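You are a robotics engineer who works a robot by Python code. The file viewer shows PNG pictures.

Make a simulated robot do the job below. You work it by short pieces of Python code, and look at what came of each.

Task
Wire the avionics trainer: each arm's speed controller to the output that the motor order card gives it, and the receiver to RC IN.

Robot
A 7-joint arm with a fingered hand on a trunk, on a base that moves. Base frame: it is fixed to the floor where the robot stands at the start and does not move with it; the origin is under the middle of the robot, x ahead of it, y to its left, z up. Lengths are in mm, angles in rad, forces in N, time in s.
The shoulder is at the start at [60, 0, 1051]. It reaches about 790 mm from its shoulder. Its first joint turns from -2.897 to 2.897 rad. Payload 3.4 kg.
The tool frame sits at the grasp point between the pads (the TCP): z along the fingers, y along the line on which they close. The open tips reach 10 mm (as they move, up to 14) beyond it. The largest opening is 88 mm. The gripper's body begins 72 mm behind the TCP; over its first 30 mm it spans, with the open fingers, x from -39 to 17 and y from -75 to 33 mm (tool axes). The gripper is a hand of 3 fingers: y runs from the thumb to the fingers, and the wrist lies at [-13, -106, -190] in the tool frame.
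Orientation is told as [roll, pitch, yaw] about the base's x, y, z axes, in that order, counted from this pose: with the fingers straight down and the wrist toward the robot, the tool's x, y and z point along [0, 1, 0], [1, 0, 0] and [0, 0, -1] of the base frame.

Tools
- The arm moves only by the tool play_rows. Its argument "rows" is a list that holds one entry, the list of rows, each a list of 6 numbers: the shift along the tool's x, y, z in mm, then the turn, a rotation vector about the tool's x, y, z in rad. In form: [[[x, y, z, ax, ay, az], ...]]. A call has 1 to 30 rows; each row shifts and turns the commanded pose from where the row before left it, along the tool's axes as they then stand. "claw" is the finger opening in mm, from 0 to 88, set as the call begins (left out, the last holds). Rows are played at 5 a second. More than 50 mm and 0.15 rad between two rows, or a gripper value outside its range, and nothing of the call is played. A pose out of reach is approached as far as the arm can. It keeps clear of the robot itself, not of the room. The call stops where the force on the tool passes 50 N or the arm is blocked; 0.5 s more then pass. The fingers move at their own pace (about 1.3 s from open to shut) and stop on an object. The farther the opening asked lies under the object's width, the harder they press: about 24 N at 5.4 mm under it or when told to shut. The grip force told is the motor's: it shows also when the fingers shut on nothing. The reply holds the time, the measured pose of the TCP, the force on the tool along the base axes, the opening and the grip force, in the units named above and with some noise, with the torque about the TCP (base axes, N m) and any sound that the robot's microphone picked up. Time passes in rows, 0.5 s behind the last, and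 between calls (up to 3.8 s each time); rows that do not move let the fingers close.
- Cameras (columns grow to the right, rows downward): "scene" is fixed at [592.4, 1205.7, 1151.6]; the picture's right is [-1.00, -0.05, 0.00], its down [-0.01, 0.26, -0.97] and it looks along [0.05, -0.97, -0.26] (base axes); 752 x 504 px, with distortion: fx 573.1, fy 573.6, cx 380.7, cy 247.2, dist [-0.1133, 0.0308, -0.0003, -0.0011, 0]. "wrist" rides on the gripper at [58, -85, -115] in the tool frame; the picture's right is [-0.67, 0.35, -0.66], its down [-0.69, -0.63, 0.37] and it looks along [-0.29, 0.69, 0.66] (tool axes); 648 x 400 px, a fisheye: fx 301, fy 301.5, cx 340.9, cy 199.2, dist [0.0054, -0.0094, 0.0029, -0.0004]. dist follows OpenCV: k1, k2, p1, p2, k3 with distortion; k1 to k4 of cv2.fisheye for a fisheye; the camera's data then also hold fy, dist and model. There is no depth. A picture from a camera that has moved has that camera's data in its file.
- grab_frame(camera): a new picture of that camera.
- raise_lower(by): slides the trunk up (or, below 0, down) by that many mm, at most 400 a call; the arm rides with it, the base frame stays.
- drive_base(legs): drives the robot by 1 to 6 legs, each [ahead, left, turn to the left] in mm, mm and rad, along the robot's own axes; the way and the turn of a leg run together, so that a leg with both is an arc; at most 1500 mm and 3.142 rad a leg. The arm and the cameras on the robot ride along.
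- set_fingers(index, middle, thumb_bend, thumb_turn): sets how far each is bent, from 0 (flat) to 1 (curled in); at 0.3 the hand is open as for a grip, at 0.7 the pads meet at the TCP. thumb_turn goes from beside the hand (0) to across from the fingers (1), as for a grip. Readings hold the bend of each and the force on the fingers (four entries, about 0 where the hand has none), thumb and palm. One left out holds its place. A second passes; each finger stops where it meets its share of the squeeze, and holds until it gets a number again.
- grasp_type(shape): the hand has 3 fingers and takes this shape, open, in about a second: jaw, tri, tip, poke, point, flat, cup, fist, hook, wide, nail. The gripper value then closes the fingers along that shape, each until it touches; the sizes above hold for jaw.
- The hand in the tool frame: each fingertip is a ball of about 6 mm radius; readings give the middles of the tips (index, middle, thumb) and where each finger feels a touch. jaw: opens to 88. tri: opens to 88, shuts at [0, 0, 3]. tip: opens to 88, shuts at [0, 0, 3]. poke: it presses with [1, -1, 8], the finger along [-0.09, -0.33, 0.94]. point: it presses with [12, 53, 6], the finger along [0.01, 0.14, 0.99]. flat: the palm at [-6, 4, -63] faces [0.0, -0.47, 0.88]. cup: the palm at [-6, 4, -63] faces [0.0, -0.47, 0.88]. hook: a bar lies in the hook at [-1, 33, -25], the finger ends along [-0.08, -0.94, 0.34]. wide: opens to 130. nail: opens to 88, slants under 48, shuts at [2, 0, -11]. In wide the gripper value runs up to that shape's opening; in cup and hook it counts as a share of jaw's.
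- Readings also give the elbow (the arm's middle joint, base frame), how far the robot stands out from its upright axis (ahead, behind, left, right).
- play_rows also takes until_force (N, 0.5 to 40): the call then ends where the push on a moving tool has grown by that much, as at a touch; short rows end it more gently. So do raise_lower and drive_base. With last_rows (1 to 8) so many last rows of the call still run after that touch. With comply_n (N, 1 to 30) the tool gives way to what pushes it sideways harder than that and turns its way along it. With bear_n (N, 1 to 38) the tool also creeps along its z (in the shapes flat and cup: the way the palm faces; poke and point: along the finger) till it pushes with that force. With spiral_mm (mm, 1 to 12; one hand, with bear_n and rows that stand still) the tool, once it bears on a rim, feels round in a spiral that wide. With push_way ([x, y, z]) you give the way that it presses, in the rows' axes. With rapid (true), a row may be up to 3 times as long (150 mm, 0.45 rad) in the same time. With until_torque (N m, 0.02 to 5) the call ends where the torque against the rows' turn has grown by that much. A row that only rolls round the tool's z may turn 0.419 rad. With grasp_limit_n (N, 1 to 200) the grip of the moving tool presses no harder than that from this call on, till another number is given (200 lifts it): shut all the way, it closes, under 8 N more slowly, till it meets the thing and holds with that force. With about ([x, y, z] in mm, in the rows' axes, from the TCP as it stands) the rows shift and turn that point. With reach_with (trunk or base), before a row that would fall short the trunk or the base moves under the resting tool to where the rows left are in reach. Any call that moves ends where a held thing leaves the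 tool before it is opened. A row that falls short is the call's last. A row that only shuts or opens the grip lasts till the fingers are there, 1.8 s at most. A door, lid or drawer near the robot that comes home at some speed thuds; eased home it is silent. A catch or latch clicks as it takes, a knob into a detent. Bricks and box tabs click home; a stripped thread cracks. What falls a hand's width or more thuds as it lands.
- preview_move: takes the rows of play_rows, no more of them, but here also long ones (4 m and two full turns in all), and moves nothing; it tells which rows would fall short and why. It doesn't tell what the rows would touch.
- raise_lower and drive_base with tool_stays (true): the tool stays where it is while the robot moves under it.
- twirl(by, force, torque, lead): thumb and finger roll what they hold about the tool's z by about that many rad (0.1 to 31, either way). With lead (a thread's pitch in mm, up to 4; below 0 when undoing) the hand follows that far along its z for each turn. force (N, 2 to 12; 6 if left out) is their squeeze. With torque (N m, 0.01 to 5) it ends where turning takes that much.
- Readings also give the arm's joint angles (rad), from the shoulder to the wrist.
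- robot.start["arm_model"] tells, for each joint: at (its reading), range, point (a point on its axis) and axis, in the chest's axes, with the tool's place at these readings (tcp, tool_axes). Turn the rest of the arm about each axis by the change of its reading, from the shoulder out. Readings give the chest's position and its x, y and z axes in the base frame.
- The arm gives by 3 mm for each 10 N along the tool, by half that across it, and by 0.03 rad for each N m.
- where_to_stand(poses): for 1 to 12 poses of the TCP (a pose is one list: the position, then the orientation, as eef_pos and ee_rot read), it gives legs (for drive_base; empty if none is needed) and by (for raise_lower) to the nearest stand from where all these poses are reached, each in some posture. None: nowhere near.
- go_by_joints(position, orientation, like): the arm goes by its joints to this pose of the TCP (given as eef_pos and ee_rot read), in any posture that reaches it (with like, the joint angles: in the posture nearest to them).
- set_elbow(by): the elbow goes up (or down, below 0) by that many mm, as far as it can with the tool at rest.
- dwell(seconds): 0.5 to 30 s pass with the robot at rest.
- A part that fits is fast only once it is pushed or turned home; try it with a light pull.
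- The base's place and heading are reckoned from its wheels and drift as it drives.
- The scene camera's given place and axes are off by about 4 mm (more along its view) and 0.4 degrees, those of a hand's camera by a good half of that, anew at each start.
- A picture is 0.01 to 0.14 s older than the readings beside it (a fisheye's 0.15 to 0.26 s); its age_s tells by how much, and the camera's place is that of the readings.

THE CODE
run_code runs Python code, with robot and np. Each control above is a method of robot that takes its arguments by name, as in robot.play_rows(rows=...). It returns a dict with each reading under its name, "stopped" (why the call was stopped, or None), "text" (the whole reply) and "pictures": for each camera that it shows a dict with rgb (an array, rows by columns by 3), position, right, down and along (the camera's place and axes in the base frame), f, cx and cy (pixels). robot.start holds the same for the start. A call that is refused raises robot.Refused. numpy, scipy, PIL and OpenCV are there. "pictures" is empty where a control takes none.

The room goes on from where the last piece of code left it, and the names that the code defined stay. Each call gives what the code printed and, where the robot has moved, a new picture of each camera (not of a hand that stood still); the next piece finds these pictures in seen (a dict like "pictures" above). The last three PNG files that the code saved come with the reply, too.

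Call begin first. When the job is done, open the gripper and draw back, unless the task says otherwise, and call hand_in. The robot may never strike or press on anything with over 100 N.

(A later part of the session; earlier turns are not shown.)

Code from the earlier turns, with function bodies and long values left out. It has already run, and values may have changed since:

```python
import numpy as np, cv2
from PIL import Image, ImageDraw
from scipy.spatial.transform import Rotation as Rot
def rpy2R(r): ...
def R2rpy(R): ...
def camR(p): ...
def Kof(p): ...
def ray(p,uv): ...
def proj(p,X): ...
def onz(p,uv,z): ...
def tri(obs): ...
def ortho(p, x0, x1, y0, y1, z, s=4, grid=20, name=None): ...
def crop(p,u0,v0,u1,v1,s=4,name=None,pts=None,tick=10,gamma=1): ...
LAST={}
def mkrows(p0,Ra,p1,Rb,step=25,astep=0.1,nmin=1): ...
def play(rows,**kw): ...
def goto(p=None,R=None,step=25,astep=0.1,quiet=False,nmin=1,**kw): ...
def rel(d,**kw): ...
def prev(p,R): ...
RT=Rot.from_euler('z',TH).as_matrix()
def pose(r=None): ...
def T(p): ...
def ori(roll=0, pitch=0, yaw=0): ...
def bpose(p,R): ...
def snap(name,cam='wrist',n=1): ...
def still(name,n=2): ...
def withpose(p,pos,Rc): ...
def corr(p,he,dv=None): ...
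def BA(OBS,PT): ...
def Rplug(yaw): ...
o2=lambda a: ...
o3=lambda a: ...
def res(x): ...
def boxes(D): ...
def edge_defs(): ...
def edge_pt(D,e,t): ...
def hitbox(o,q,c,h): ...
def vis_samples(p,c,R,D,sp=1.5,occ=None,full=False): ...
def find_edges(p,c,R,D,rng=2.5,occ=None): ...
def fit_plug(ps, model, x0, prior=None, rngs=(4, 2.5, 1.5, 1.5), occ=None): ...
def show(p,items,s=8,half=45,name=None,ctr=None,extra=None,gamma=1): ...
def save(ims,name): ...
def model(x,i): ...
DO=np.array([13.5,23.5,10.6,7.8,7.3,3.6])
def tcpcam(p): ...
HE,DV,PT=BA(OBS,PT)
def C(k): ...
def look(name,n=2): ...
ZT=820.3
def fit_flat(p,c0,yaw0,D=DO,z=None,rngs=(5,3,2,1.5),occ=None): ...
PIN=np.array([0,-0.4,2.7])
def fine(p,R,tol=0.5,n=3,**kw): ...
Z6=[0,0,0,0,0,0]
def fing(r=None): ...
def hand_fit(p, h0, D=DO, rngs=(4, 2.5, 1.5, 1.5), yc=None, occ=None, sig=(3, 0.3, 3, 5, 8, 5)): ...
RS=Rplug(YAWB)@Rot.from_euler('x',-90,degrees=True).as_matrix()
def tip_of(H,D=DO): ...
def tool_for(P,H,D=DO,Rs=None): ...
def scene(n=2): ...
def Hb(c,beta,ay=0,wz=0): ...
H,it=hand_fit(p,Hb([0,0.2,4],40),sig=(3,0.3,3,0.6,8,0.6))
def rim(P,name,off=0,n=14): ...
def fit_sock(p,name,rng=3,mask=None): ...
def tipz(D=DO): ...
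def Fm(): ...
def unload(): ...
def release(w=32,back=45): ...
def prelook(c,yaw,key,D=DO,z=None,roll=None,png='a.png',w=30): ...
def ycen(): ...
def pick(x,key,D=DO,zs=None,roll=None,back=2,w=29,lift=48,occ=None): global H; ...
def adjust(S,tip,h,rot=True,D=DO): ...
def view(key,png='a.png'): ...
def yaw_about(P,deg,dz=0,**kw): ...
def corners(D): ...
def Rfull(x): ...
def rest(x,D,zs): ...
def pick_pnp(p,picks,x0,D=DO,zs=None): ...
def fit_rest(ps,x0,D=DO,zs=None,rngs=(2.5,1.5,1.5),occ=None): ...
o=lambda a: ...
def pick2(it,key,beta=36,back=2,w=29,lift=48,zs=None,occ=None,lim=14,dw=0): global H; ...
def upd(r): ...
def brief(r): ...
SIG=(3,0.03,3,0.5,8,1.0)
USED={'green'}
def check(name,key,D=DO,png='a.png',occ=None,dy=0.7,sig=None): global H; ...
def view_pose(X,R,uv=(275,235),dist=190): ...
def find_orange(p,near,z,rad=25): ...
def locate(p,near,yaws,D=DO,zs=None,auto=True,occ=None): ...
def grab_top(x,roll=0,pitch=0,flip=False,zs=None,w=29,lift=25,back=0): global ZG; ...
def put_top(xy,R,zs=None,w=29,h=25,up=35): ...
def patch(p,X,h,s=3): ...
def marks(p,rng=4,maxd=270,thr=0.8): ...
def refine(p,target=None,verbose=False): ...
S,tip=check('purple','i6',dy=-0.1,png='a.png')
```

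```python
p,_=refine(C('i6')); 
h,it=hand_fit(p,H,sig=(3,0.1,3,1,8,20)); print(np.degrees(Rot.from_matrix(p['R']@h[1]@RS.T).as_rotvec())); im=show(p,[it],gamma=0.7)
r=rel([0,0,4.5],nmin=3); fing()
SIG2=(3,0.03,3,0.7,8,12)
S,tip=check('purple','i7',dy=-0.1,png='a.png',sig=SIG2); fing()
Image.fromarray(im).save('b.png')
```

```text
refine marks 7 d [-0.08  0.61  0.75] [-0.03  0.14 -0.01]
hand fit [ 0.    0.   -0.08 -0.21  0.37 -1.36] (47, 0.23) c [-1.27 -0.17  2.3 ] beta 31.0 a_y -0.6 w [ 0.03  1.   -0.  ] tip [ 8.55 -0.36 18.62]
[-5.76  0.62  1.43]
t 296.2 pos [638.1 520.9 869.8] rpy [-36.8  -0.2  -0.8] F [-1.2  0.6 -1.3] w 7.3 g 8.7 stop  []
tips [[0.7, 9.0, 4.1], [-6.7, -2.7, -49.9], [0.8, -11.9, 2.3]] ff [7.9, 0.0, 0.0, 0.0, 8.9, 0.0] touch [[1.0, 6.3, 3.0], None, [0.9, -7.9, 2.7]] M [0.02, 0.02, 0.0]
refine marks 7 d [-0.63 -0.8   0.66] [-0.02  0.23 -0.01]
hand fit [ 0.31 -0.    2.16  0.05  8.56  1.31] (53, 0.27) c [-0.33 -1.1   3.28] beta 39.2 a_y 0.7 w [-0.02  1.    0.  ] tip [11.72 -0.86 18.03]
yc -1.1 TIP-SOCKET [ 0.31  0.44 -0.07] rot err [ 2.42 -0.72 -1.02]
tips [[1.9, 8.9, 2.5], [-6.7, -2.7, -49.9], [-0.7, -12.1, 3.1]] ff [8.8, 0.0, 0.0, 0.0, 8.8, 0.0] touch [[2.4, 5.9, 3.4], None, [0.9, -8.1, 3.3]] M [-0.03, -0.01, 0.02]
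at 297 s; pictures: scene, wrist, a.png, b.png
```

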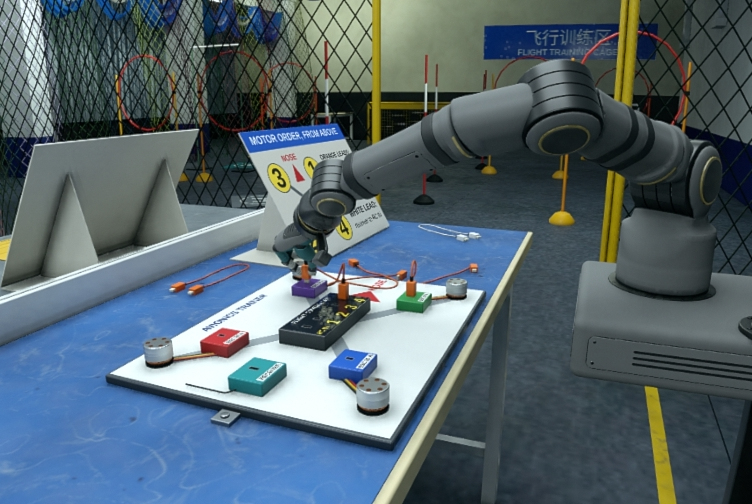

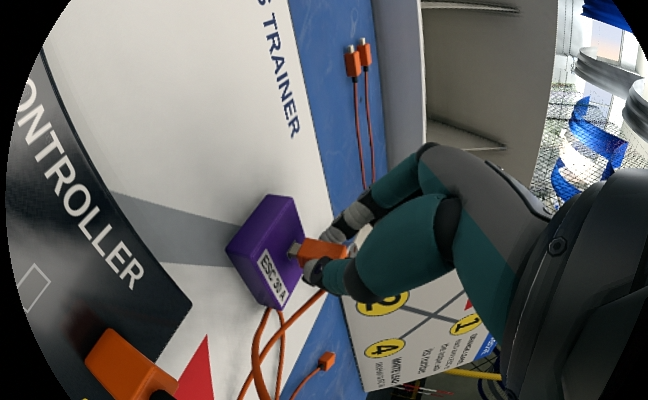

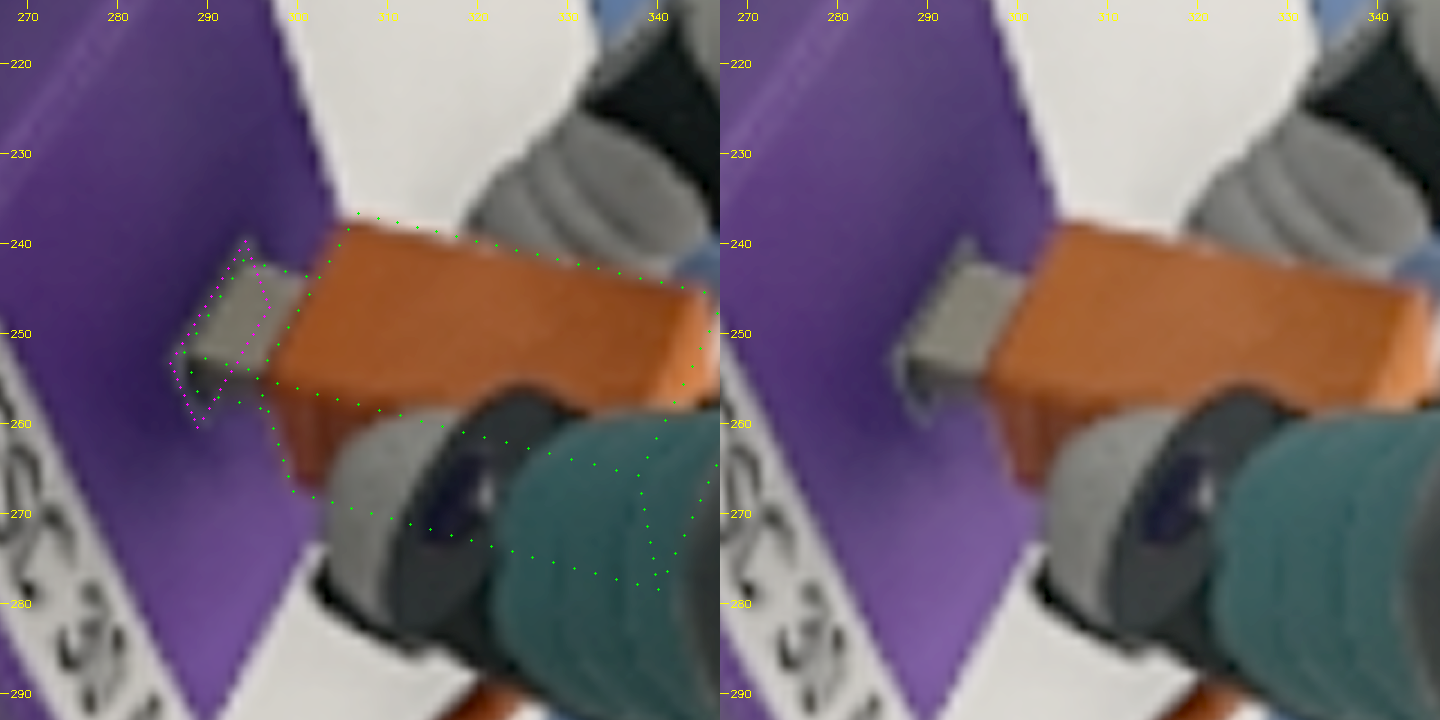

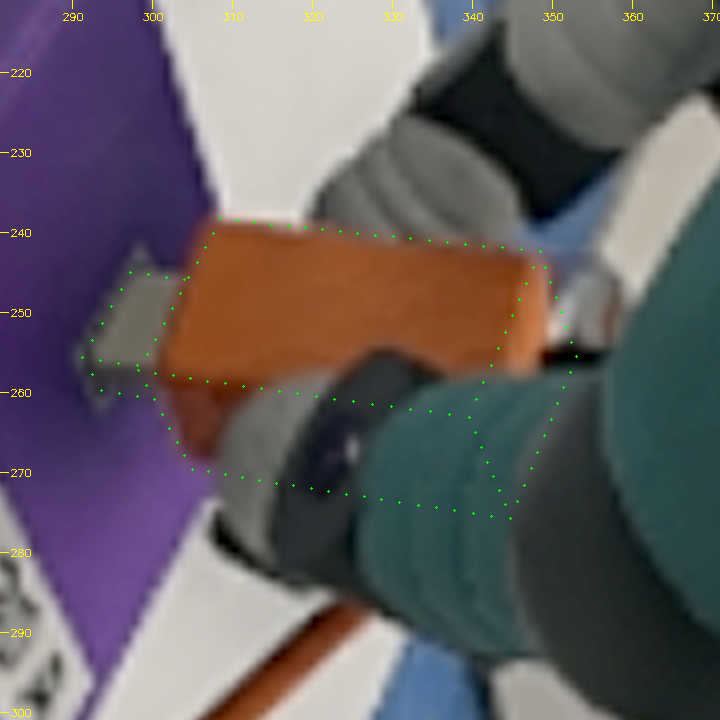

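```python
def push(d,rz=0,F=8,step=0.5,**kw):
    p0,R=pose(); R1=R@Rot.from_euler('z',rz,degrees=True).as_matrix()
    r=play(mkrows(p0,R,p0+np.array(d,float),R1,step,0.1,2),until_force=F,**kw); brief(r); fing(); return r
push([-0.7,0,-3],rz=5)
push([0,0,-7],F=8)
S,tip=check('purple','i8',dy=-0.1,png='a.png',sig=SIG2); print(Fm())
```

```text
t 299.3 pos [638.1 521.9 868.6] rpy [-36.8  -3.2  -4.9] F [-0.3 -0.7  1.5] w 6.3 g 11.4 stop  []
tips [[1.4, 9.0, 3.3], [-6.7, -2.7, -49.9], [-2.6, -11.5, 2.3]] ff [18.8, 0.1, 0.0, 0.0, 18.9, 0.1] touch [[1.1, 5.7, 3.1], None, [-1.9, -8.2, 1.6]] M [-0.04, -0.01, 0.01]
t 302.6 pos [637.1 522.9 867.8] rpy [-37.   -3.   -4.9] F [-0.6 -0.5  4.9] w 6.0 g 19.2 stop stopped in row 14: the force on the tool changed by as much  []
tips [[1.4, 9.0, 3.3], [-6.7, -2.7, -49.9], [-2.6, -11.5, 2.3]] ff [19.7, 0.0, 0.0, 0.0, 20.7, 0.0] touch [[0.6, 6.4, 2.9], None, [-0.5, -8.0, 2.9]] M [0.0, -0.02, 0.0]
refine marks 7 d [-0.87 -0.08  0.53] [0.02 0.08 0.03]
hand fit [-0.57  0.   -1.44  0.04 -0.4  -5.51] (41, 0.13) c [-1.16 -0.72  2.34] beta 38.7 a_y -3.5 w [0.1  0.99 0.  ] tip [10.74 -1.89 17.18]
yc -0.72 TIP-SOCKET [-0.31  0.72 -2.1 ] rot err [1.81 0.44 0.3 ]
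[-0.67 -0.08  3.68]
at 304 s; pictures: scene, wrist, a.png
```

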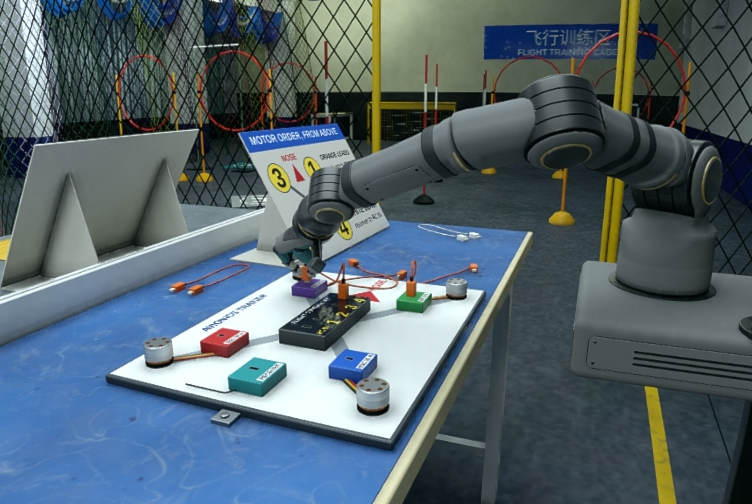

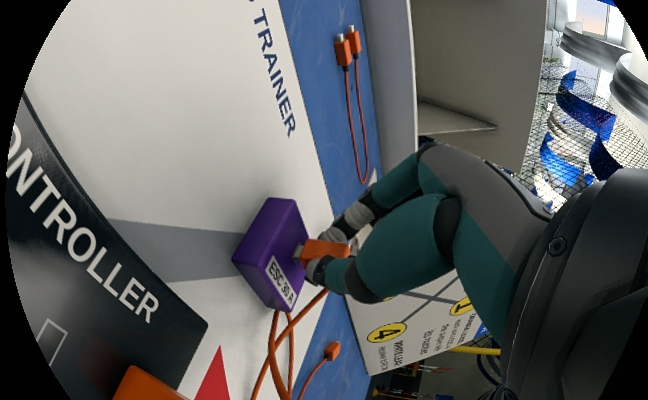

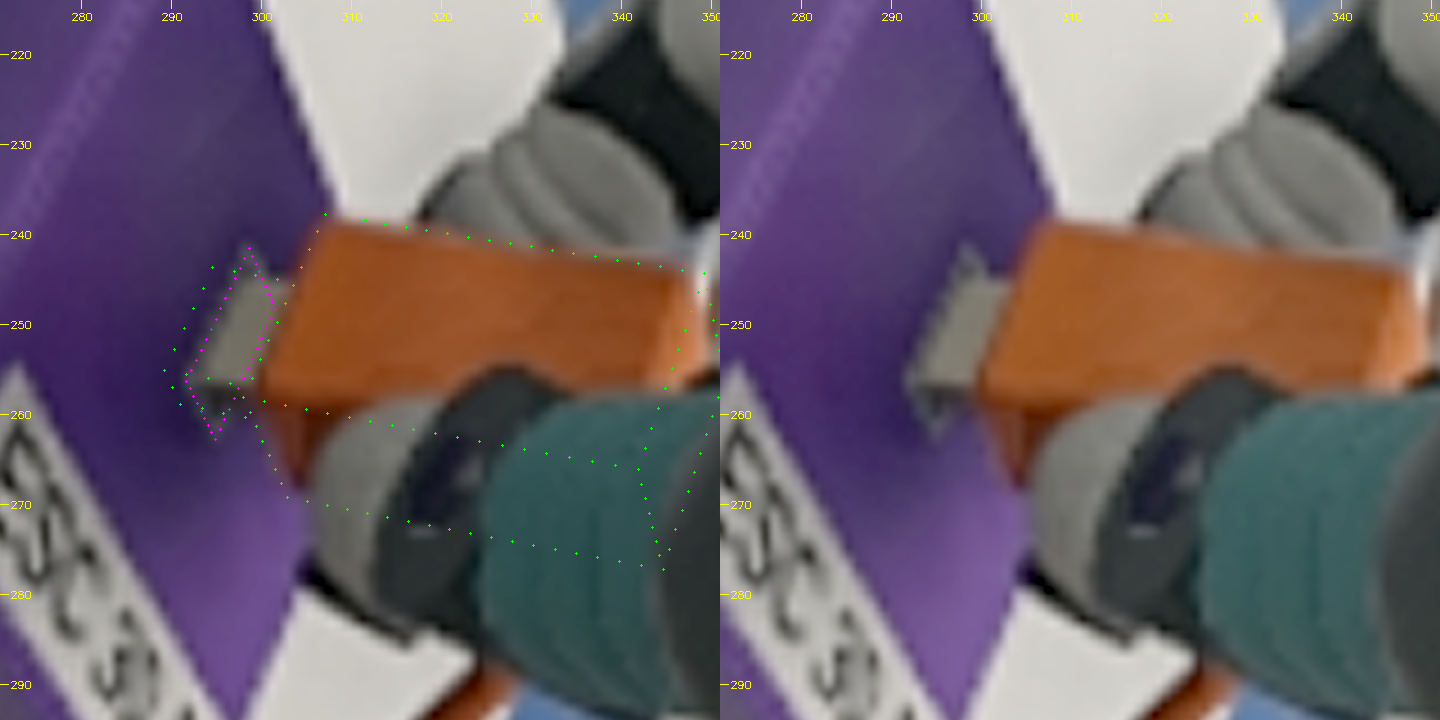

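```python
push([0,0,-12],F=13,step=0.6,grasp_limit_n=24)
S,tip=check('purple','i9',dy=-0.1,png='a.png',sig=SIG2); print(Fm())
```

```text
t 308.7 pos [638.7 523.8 863.9] rpy [-36.8  -3.2  -4.9] F [-0.7  1.6  5.1] w 5.9 g 24.4 stop stopped in row 20: the force on the tool changed by as much  ['heard: snap']
tips [[1.4, 9.0, 3.3], [-6.7, -2.7, -49.9], [-3.5, -10.5, 1.2]] ff [23.3, 0.1, 0.1, 0.1, 24.6, 0.1] touch [[0.4, 6.1, 2.9], None, [-2.3, -6.8, 2.3]] M [-0.04, -0.03, -0.01]
refine marks 6 d [-1.44  0.04 -0.32] [-0.03  0.15  0.07]
hand fit [ -0.86   0.    -1.52   0.02   1.04 -11.54] (30, 0.16) c [-2.09 -0.62  0.96] beta 39.2 a_y -7.3 w [ 0.2   0.98 -0.  ] tip [ 9.85 -3.04 15.6 ]
yc -0.62 TIP-SOCKET [-1.14  2.55 -5.42] rot err [2.82 3.95 5.16]
[0.18 3.19 5.79]
at 310 s; pictures: scene, wrist, a.png
```

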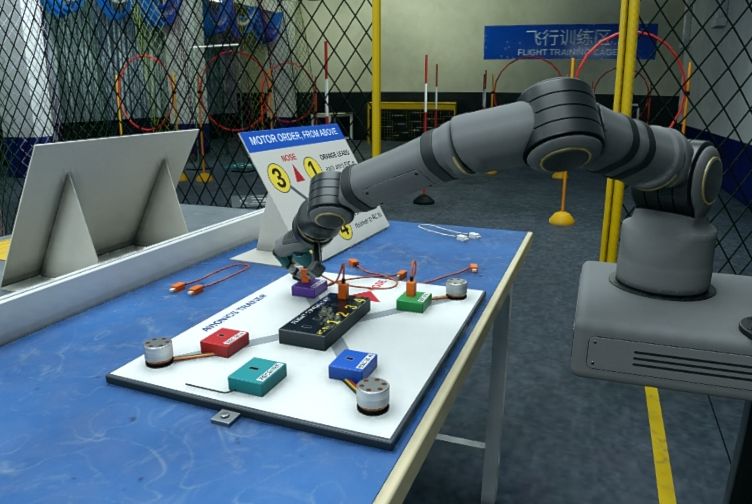

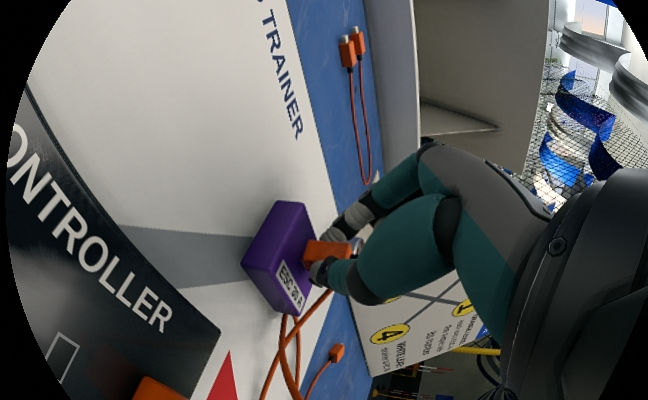

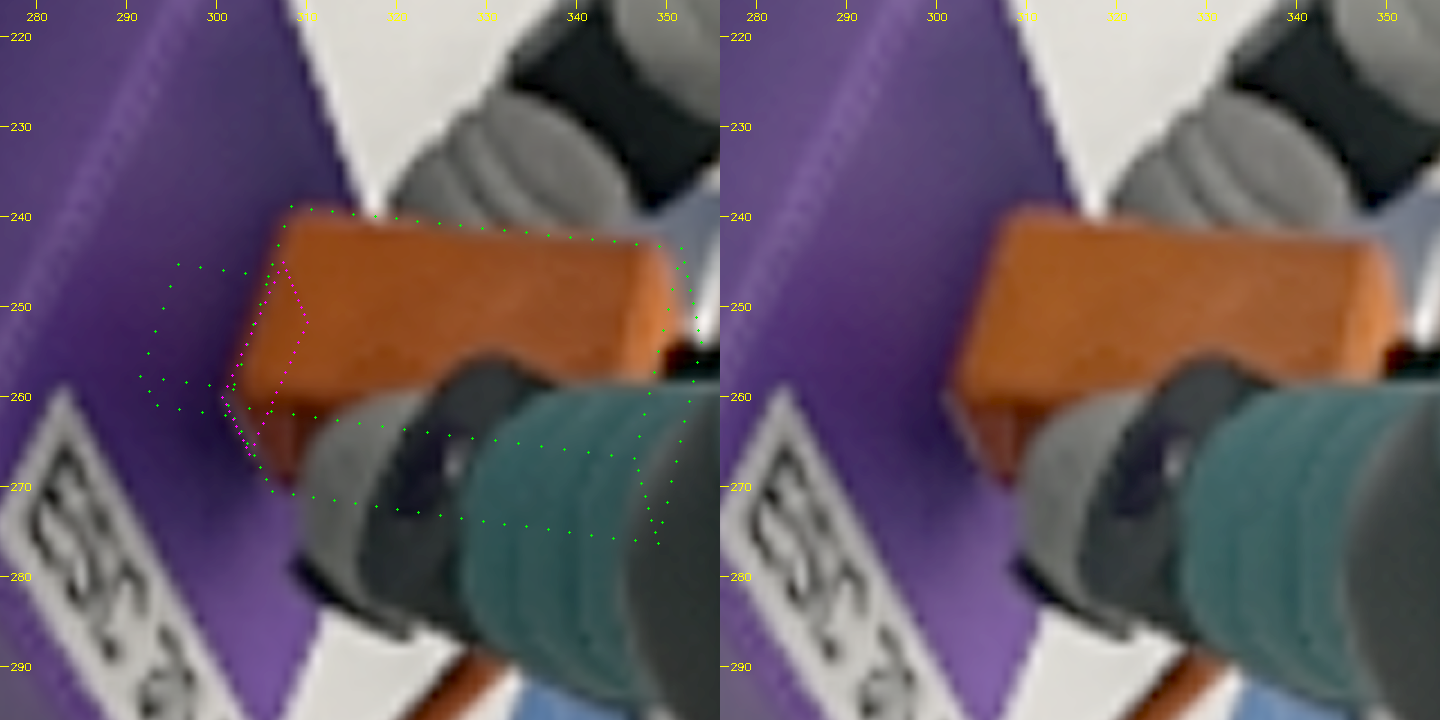

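```python
push([0,-2,-7],F=13,step=0.6)
S,tip=check('purple','i10',dy=-0.1,png='a.png',sig=(3,0.1,3,1,8,2)); print(Fm())
```

```text
t 313.1 pos [637.3 522.1 861.2] rpy [-36.8  -3.4  -4.8] F [-1.1  5.1 17.2] w 5.8 g 24.2 stop  []
tips [[1.4, 9.0, 3.3], [-6.7, -2.7, -49.9], [-3.5, -10.6, 2.5]] ff [23.0, 0.1, 0.0, 0.0, 26.3, 0.0] touch [[-0.3, 5.8, 4.0], None, [-2.8, -7.4, 2.1]] M [-0.05, -0.03, -0.03]
refine marks 6 d [0.27 1.11 0.83] [-0.03  0.06  0.13]
hand fit [-0.4   0.   -2.34  0.06 -0.17 -0.47] (20, 0.42) c [-2.42 -0.72 -1.52] beta 39.0 a_y -0.3 w [0.01 1.   0.  ] tip [ 9.57 -0.84 13.28]
yc -0.72 TIP-SOCKET [ 1.44  3.49 -5.03] rot err [ 1.87 -3.14 -3.51]
[-1.75  5.16 17.79]
at 315 s; pictures: scene, wrist, a.png
```

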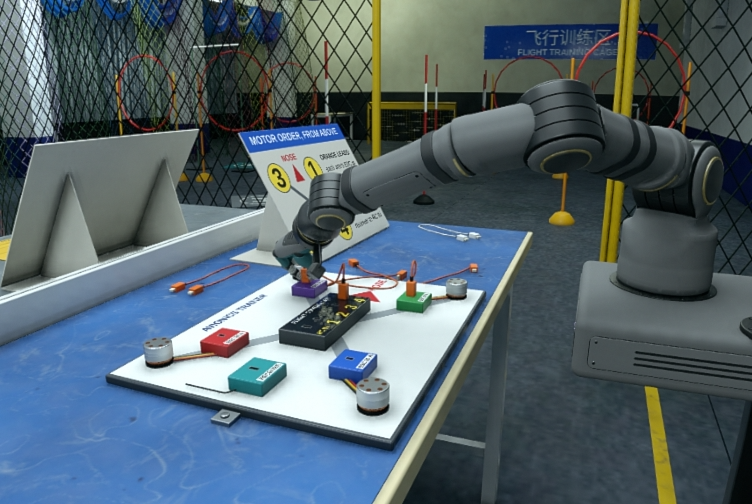

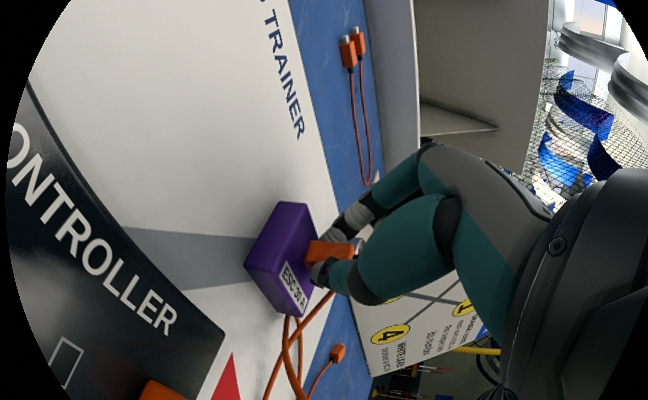

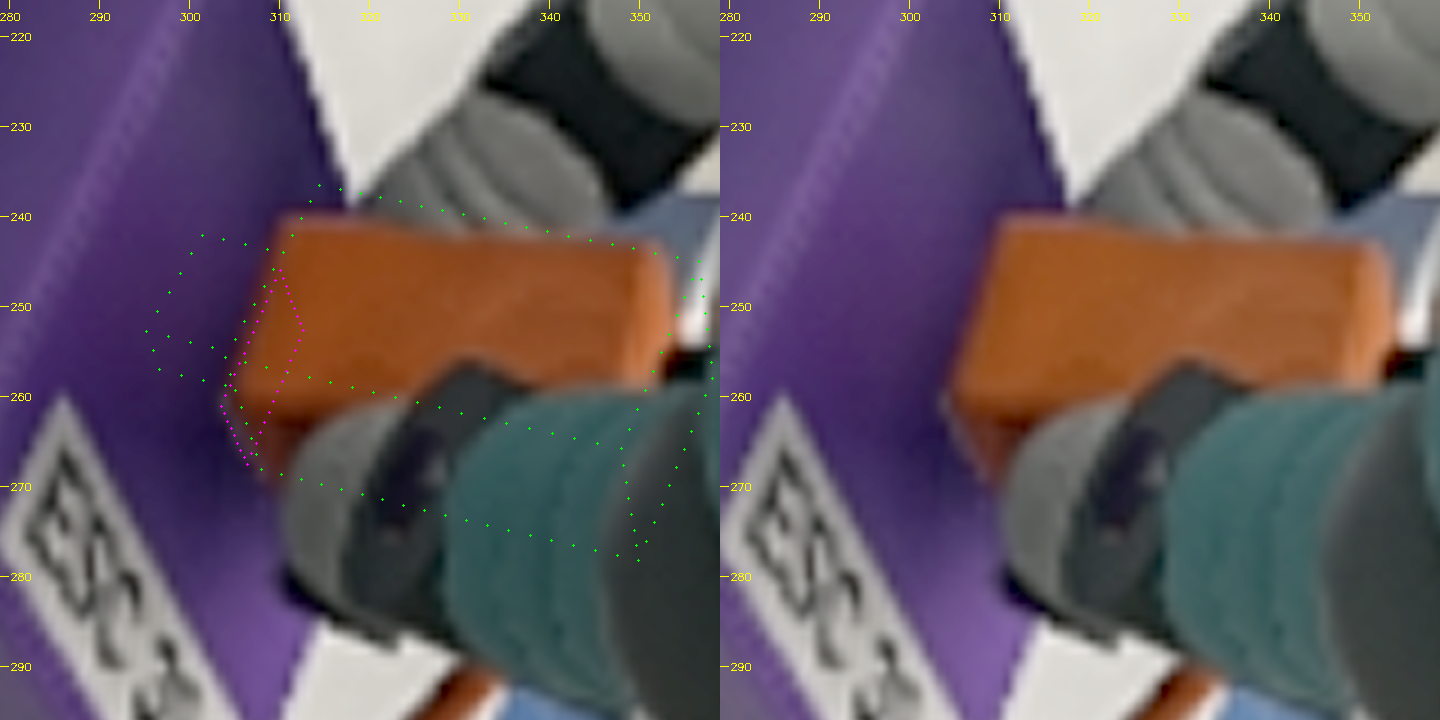

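```python
USED.add('purple')
unload(); release(w=30,back=35)
p=look('i11',n=3); p,_=refine(p)
def seated(p,name,D=DO,occ=None,z0=0.7):
    P=PT[name]; m=lambda x,i:(P+[x[0],x[1],x[2]+D[1]/2+0.25],Rot.from_rotvec(np.radians(x[3:6])).as_matrix()@RS,D)
    import builtins
    g=globals(); old=g['EDG']; g['EDG']=[e for e in old if e[0]==0]
    try: x,q=fit_plug([p],m,[0,0,z0,0,0,0],prior=lambda x:3*np.r_[x[:2]/0.2,x[3:]/1.5],rngs=(3,2,1.5),occ=occ)
    finally: g['EDG']=old
    print(name,'gap',round(x[2],2),x,q); return m(x,0)
it=seated(p,'purple'); im1=show(p,[it],gamma=0.7,extra=rim(PT['purple'],'purple'))
q,_=refine(C('g9')); it=seated(q,'green'); im2=show(q,[it],gamma=0.7,extra=rim(PT['green'],'green'))
save([im1,im2],'a.png')
r=rel([0,0,70],step=20)
r=goto([560,400,1000],ori(10,0,0),step=30); p=look('o5')
ortho(p,400,760,140,620,824,s=2.6,grid=20,name='b.png');
```

```text
unloaded [-1.63  5.8   6.72]
t 320.1 pos [638.3 522.8 863.3] rpy [-36.8  -3.   -4.9] F [ 0.7  0.5 -0.3] w 32.2 g 0.2 stop  []
t 321.8 pos [637.8 540.5 899.8] rpy [-36.8  -3.   -4.9] F [-0.3 -0.5  0.4] w 32.2 g 0.0 stop  []
refine marks 8 d [0.06 0.05 0.05] [-0.03  0.07 -0.02]
purple gap 0.55 [ 1.11  0.02  0.55 -2.85  1.39  0.2 ] (81, 0.3)
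refine marks 6 d [ 0.22  0.55 -0.04] [ 0.02 -0.01 -0.03]
green gap -0.86 [-0.01 -0.02 -0.86 -2.74 -1.29 -0.54] (82, 0.26)
t 323.7 pos [636.7 541.3 969.9] rpy [-36.8  -3.   -4.8] F [ 0.6 -0.1 -0.6] w 32.2 g 0.0 stop  []
t 326.5 pos [ 563.2  397.6 1001.8] rpy [9.9 0.1 0.2] F [ 0.8 -0.3 -0.3] w 32.2 g 0.0 stop  []
at 327 s; pictures: scene, wrist, a.png, b.png
```

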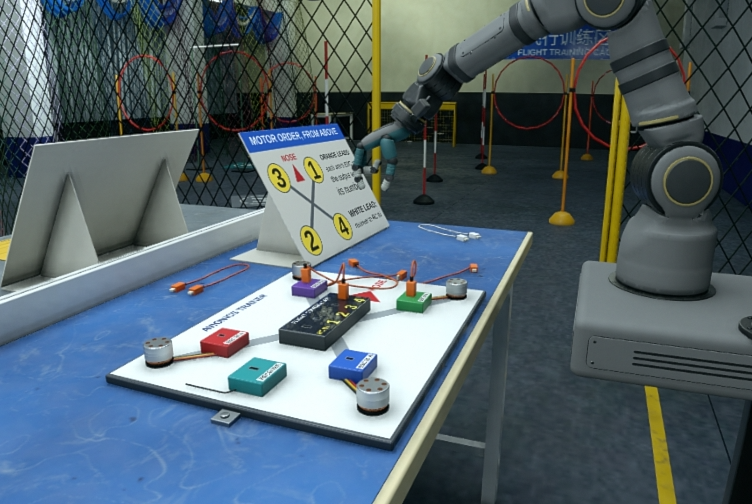

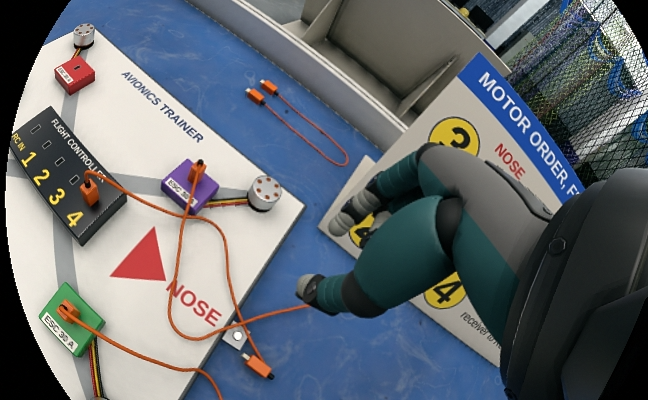

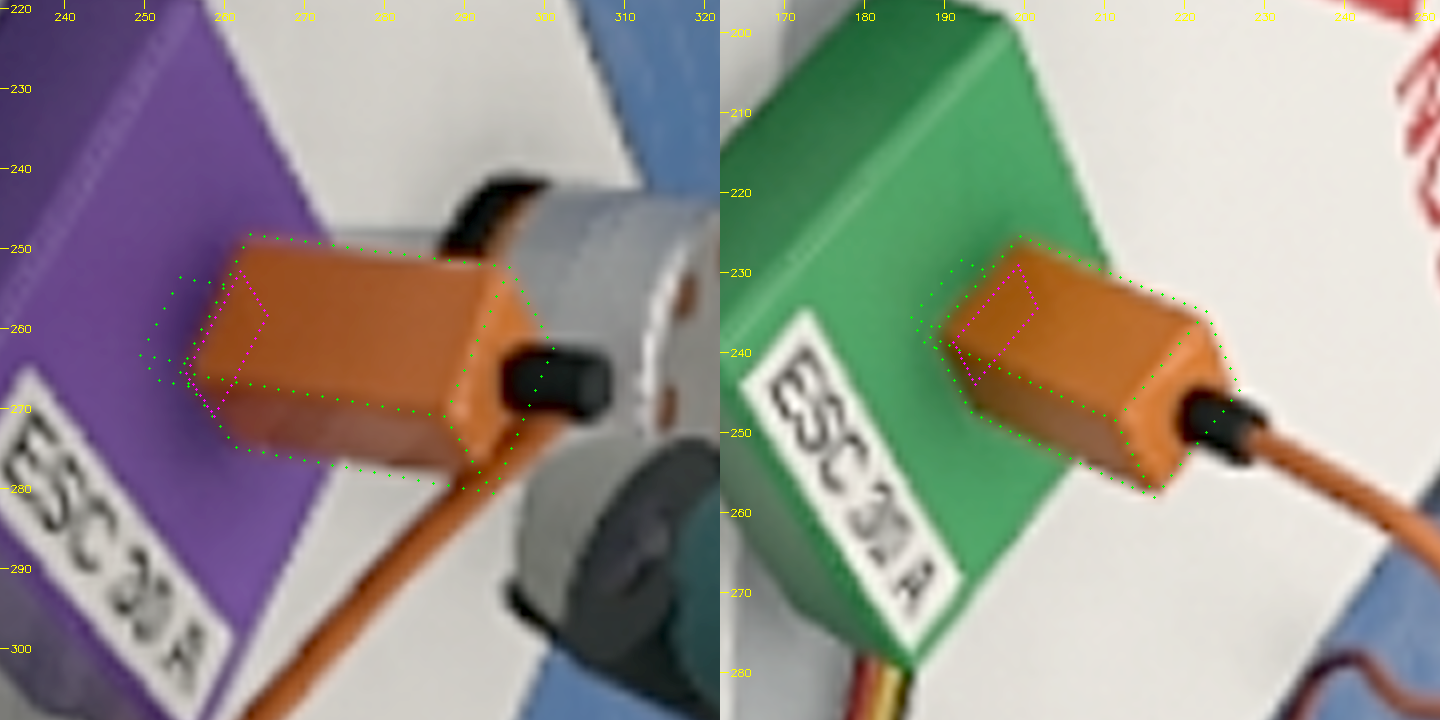

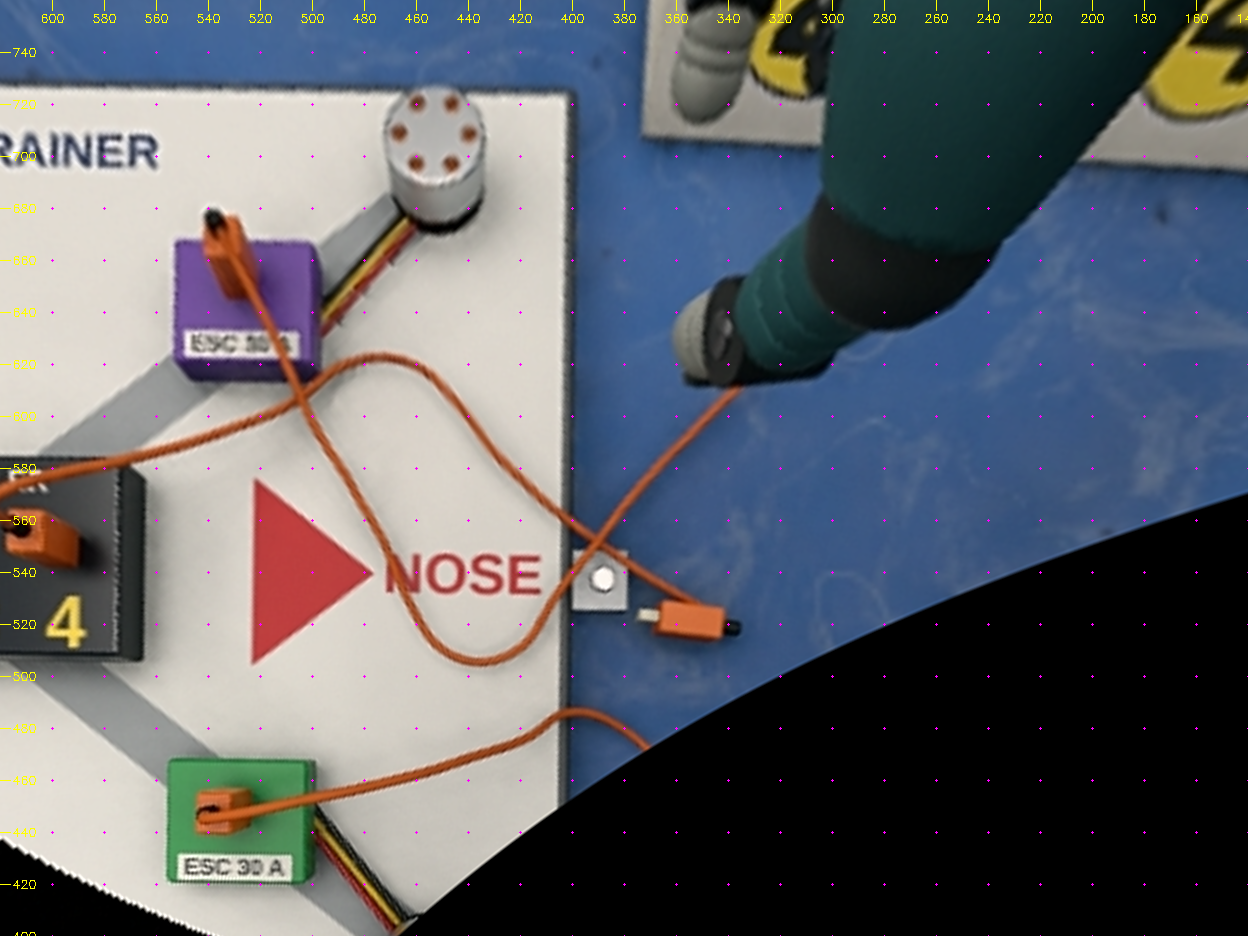

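```python
Rd=ori(10,0,-15); pv=view_pose([620,310,826],Rd,uv=(265,225),dist=230)
r=goto(pv,Rd,step=25); p=look('o6')
ortho(p,480,720,220,420,827,s=4.5,grid=20,name='a.png');
```

```text
t 329.0 pos [578.6 289.3 895.7] rpy [ 10.    0.2 -14.9] F [-0.6  0.  -0.9] w 32.2 g 0.1 stop  []
at 330 s; pictures: scene, wrist, a.png
```

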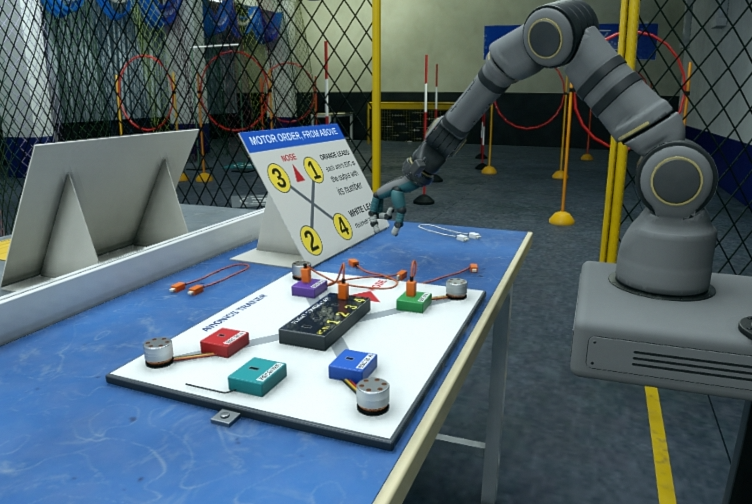

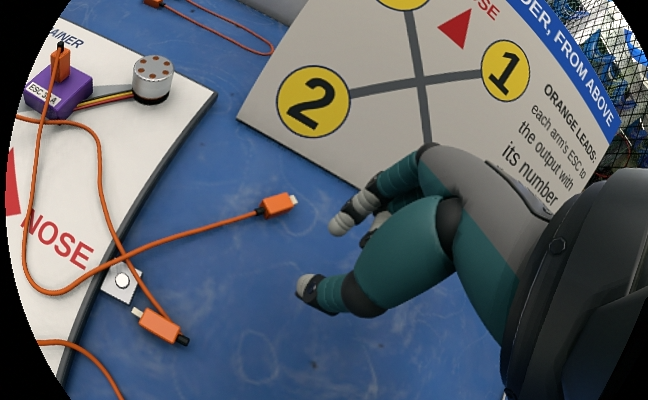

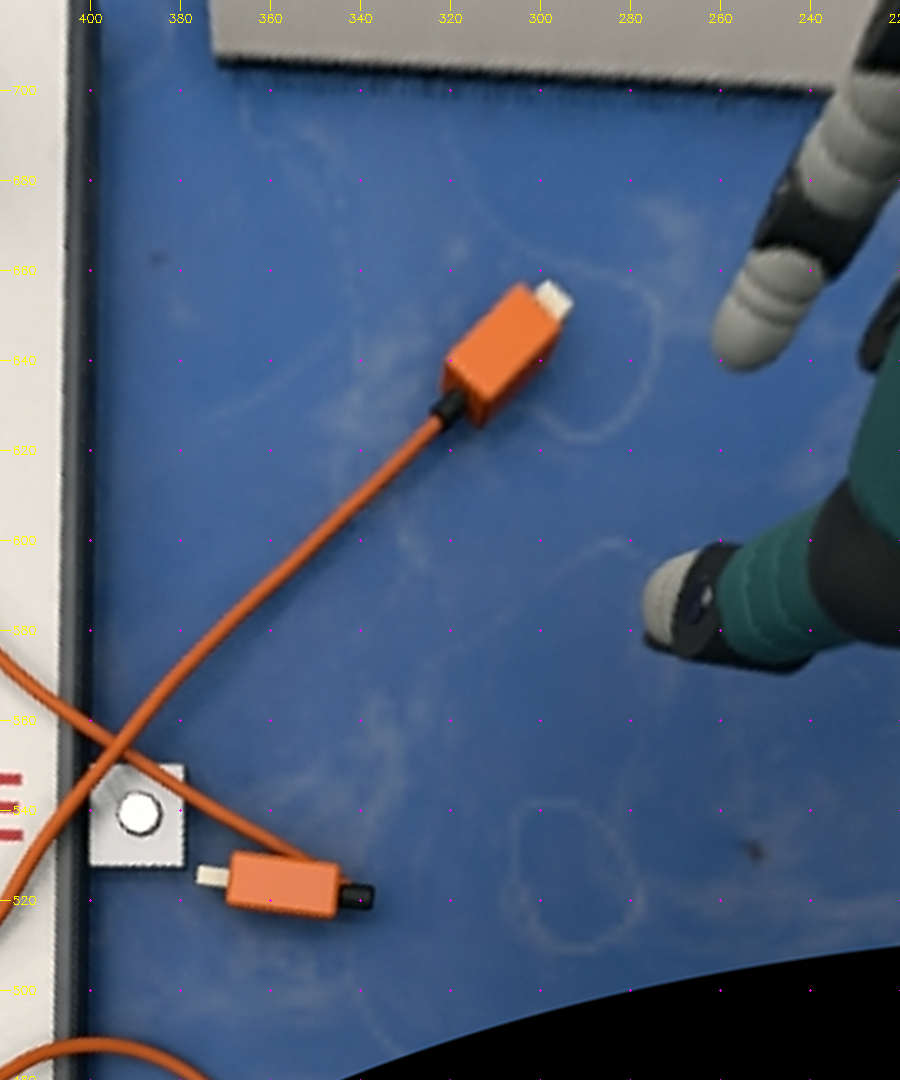

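```python
x,it=locate(p,[642,308],[-137,-133,-141]); x0=x
Rg=ori(48,0,x[2]); print(prev([x[0],x[1],829],Rg))
pv=view_pose([x[0],x[1],826],Rg,uv=(290,262),dist=215); print(pv)
r=goto([600,320,950],ori(20,0,-60),step=25)
print(prev(pv+[0,0,50],Rg))
r=goto(pv+[0,0,50],Rg,step=25); print(LAST['joint angles'],RT.T@LAST['elbow'])
```

```text
located [ 641.33  308.94 -133.17] (100, 0.15)
every row is in reach
fingertips at the last pose, as now bent (base frame): [[688.0, 87.0, 827.0], [691.0, 130.0, 851.0], [725.0, 108.0, 828.0]]
[623.65 348.55 871.41]
t 331.9 pos [599.9 319.4 948.9] rpy [ 20.1  -0.1 -60. ] F [-0.8 -0.1 -0.4] w 32.2 g 0.1 stop  []
every row is in reach
fingertips at the last pose, as now bent (base frame): [[683.0, 131.0, 921.0], [686.0, 174.0, 944.0], [720.0, 152.0, 921.0]]
t 335.3 pos [622.5 349.4 922.1] rpy [  48.1   -0.1 -133.5] F [-0.2 -0.3  0.5] w 32.2 g 0.0 stop  []
[-0.806, 1.716, -1.698, 1.227, 0.808, 1.246, 2.34] [ 291.29  623.8  1028.  ]
at 335 s; pictures: scene, wrist
```

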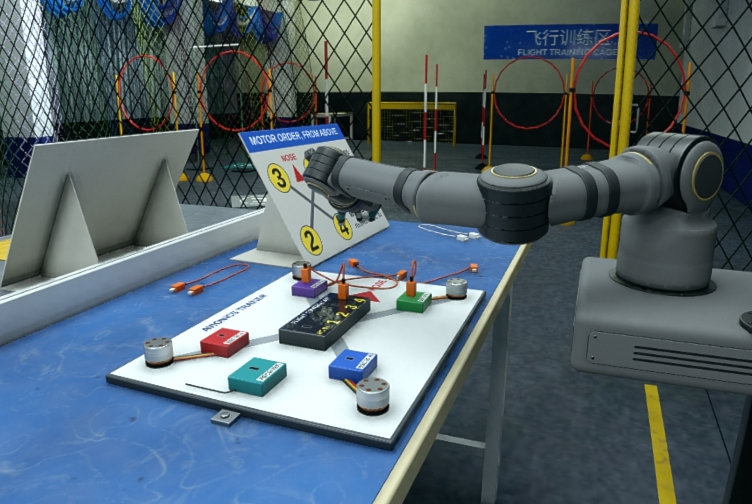

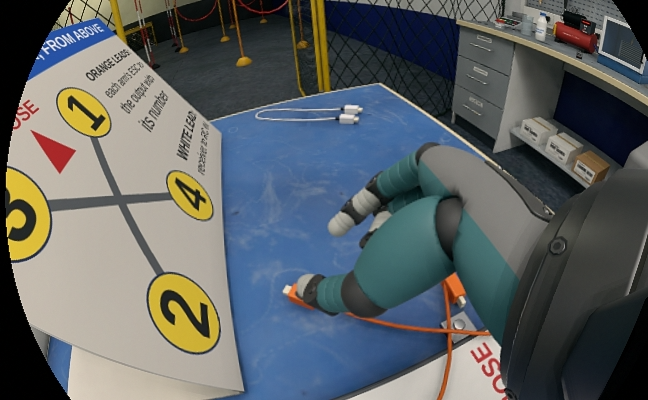

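```python
def arm(): print('q',LAST['joint angles'],'elbow',RT.T@LAST['elbow'],'chest z',LAST['chest position'][2])
r=upd(robot.set_elbow(by=150)); brief(r); arm()
pv=view_pose([x0[0],x0[1],826],Rg,uv=(295,235),dist=205); print(pv)
r=goto(pv+[0,0,30],Rg,step=10,until_force=4); arm()
p=look('o7'); x,it=locate(p,x0[:2],[x0[2]],auto=False); show(p,[it],name='a.png');
```

```text
t 337.1 pos [622.3 349.3 921.9] rpy [  48.1   -0.1 -133.3] F [-0.8  0.2  1.1] w 32.2 g 0.2 stop  []
q [-0.559, 1.068, -0.707, 1.229, -0.442, 1.131, 2.962] elbow [ 301.46  569.41 1161.  ] chest z 1059.9
[632.53 354.13 852.62]
t 339.2 pos [633.1 354.2 883.2] rpy [  48.    -0.2 -133.4] F [-0.2 -0.8 -0.1] w 32.2 g 0.1 stop  []
q [-0.522, 1.192, -0.679, 1.121, -0.41, 1.136, 2.997] elbow [ 316.2   567.31 1131.3 ] chest z 1059.9
located [ 638.17  307.03 -134.51] (98, 0.22)
at 340 s; pictures: scene, wrist, a.png
```

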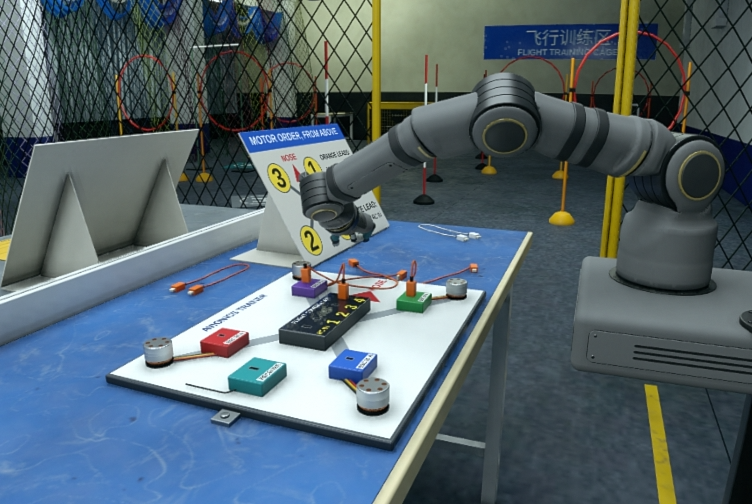

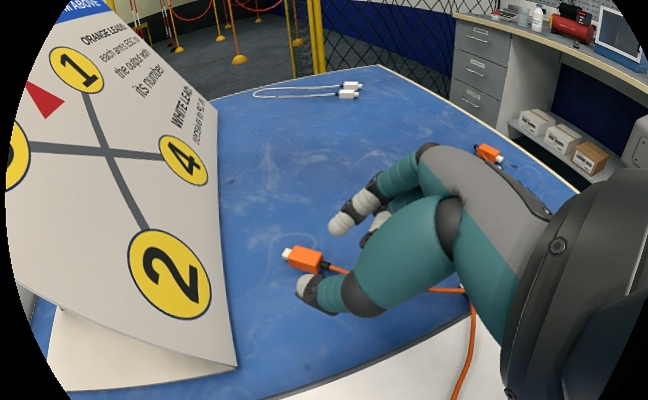

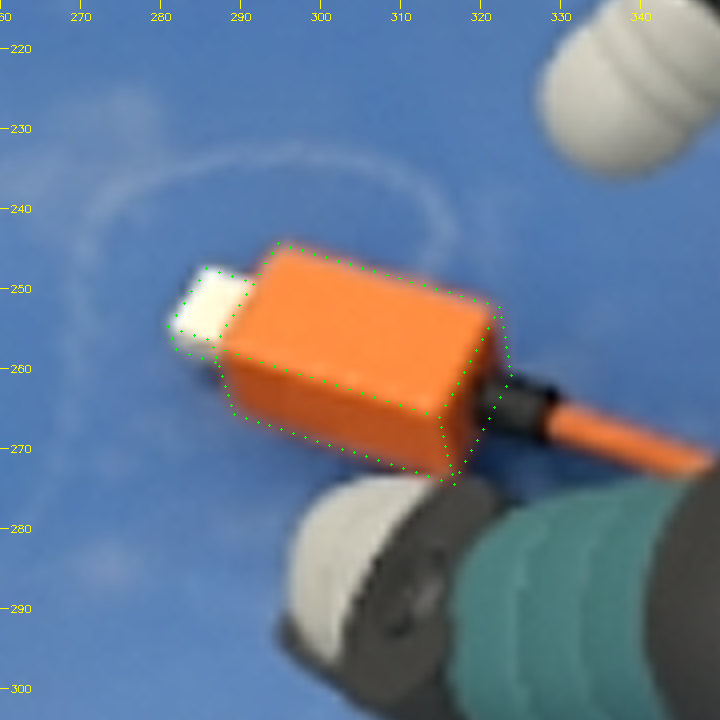

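```python
def pick2(it,key,beta=36,back=2,w=29,lift=48,zs=None,occ=None,lim=19,dw=0):
    global H
    c,Rp,D=it; zs=ZT if zs is None else zs
    Rg=Rp@Hb([0,0,0],beta)[1].T
    pg=c+Rp@[dw,-back,0]-Rg@PIN; pg[2]=max(pg[2],zs+8.3)
    print('grasp pose',pg,np.degrees(R2rpy(Rg)))
    r=goto(pg+[0,0,28],Rg,step=10,claw=w,quiet=True,grasp_limit_n=lim,until_force=4)
    if r['stopped']: return False
    r=fine(pg+[0,0,9],Rg,step=6,n=1,tol=0.7,until_force=3); arm()
    if r['stopped']: return False
    r=goto(pg-[0,0,2],Rg,step=0.8,until_force=1.8,quiet=True); fing()
    if pose()[0][2]-pg[2]>3: print('odd touch height',pose()[0][2]-pg[2]); return False
    f=Fm()
    if f[2]>0.8: rel([0,0,0.3*f[2]+0.2],quiet=True)
    r=play([Z6]*5,claw=0); brief(r); fing()
    if r['gripper_width']<4: print('empty'); return False
    p0,R=pose(); H=Hb(R.T@(c-p0),beta)
    r=rel([0,0,lift],step=8); fing()
    p=look(key); H,it=hand_fit(p,Hb([0,0.2,4],beta),D=D,yc=(ycen() or 0),sig=SIG,occ=occ,rngs=(5,4,2.5,1.5,1.5)); show(p,[it],name='a.png')
    return True
it=(np.array([639.3,307.8,ZT+5.4]),Rplug(-133.8),DO)
print(pick2(it,'j1',beta=42,w=29)); arm()
```

```text
grasp pose [636.13 310.28 828.6 ] [  48.    -0.  -133.8]
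t 344.5 pos [636.3 312.3 838.1] rpy [  48.2    0.2 -133.9] F [-0.  -0.2  0. ] w 31.2 g 0.1 stop  []
q [-0.44, 1.318, -0.71, 1.065, -0.361, 1.042, 3.002] elbow [ 329.4   550.01 1095.6 ] chest z 1057.7
t 348.1 pos [636.6 311.2 828.1] rpy [  48.1    0.1 -133.9] F [ 0.5 -0.   0.7] w 23.5 g 10.8 stop stopped in row 15: the force on the tool changed by as much  []
tips [[0.9, 11.1, 2.4], [-7.1, -2.4, -41.8], [0.7, -12.0, 0.6]] ff [2.6, 0.0, 0.0, 0.0, 2.6, 0.0] touch [[1.3, 6.8, 2.2], None, [1.1, -7.5, 0.7]] M [0.0, -0.01, 0.02]
t 350.4 pos [637.  310.7 829.5] rpy [  48.2    0.1 -133.9] F [-0.2  0.2  0.4] w 11.3 g 8.8 stop  []
tips [[1.1, 10.4, 4.5], [-7.2, -2.8, -45.6], [1.3, -11.8, 1.6]] ff [7.4, 0.0, 0.0, 0.0, 7.9, 0.1] touch [[0.2, 5.9, 3.7], None, [-0.2, -8.3, 3.7]] M [0.03, -0.03, -0.04]
t 352.1 pos [637.  311.1 878.9] rpy [  48.2    0.1 -133.9] F [ 0.1 -0.2  0.8] w 11.3 g 8.4 stop  []
tips [[1.1, 10.4, 4.5], [-6.3, -1.8, -49.8], [0.4, -12.7, 1.5]] ff [7.2, 0.2, 0.0, 0.1, 7.2, 0.0] touch [[-0.2, 5.4, 2.9], None, [0.1, -8.5, 1.9]] M [-0.01, -0.02, -0.01]
hand fit [ 0.07  0.   -1.53 -0.02  0.1  -0.01] (54, 0.13) c [ 0.07 -1.1   2.47] beta 42.1 a_y 0.0 w [ 0.  1. -0.] tip [12.84 -1.1  16.61]
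True
q [-0.476, 1.232, -0.766, 1.119, -0.333, 1.056, 2.929] elbow [ 321.11  554.6  1118.  ] chest z 1056.3
at 353 s; pictures: scene, wrist, a.png
```

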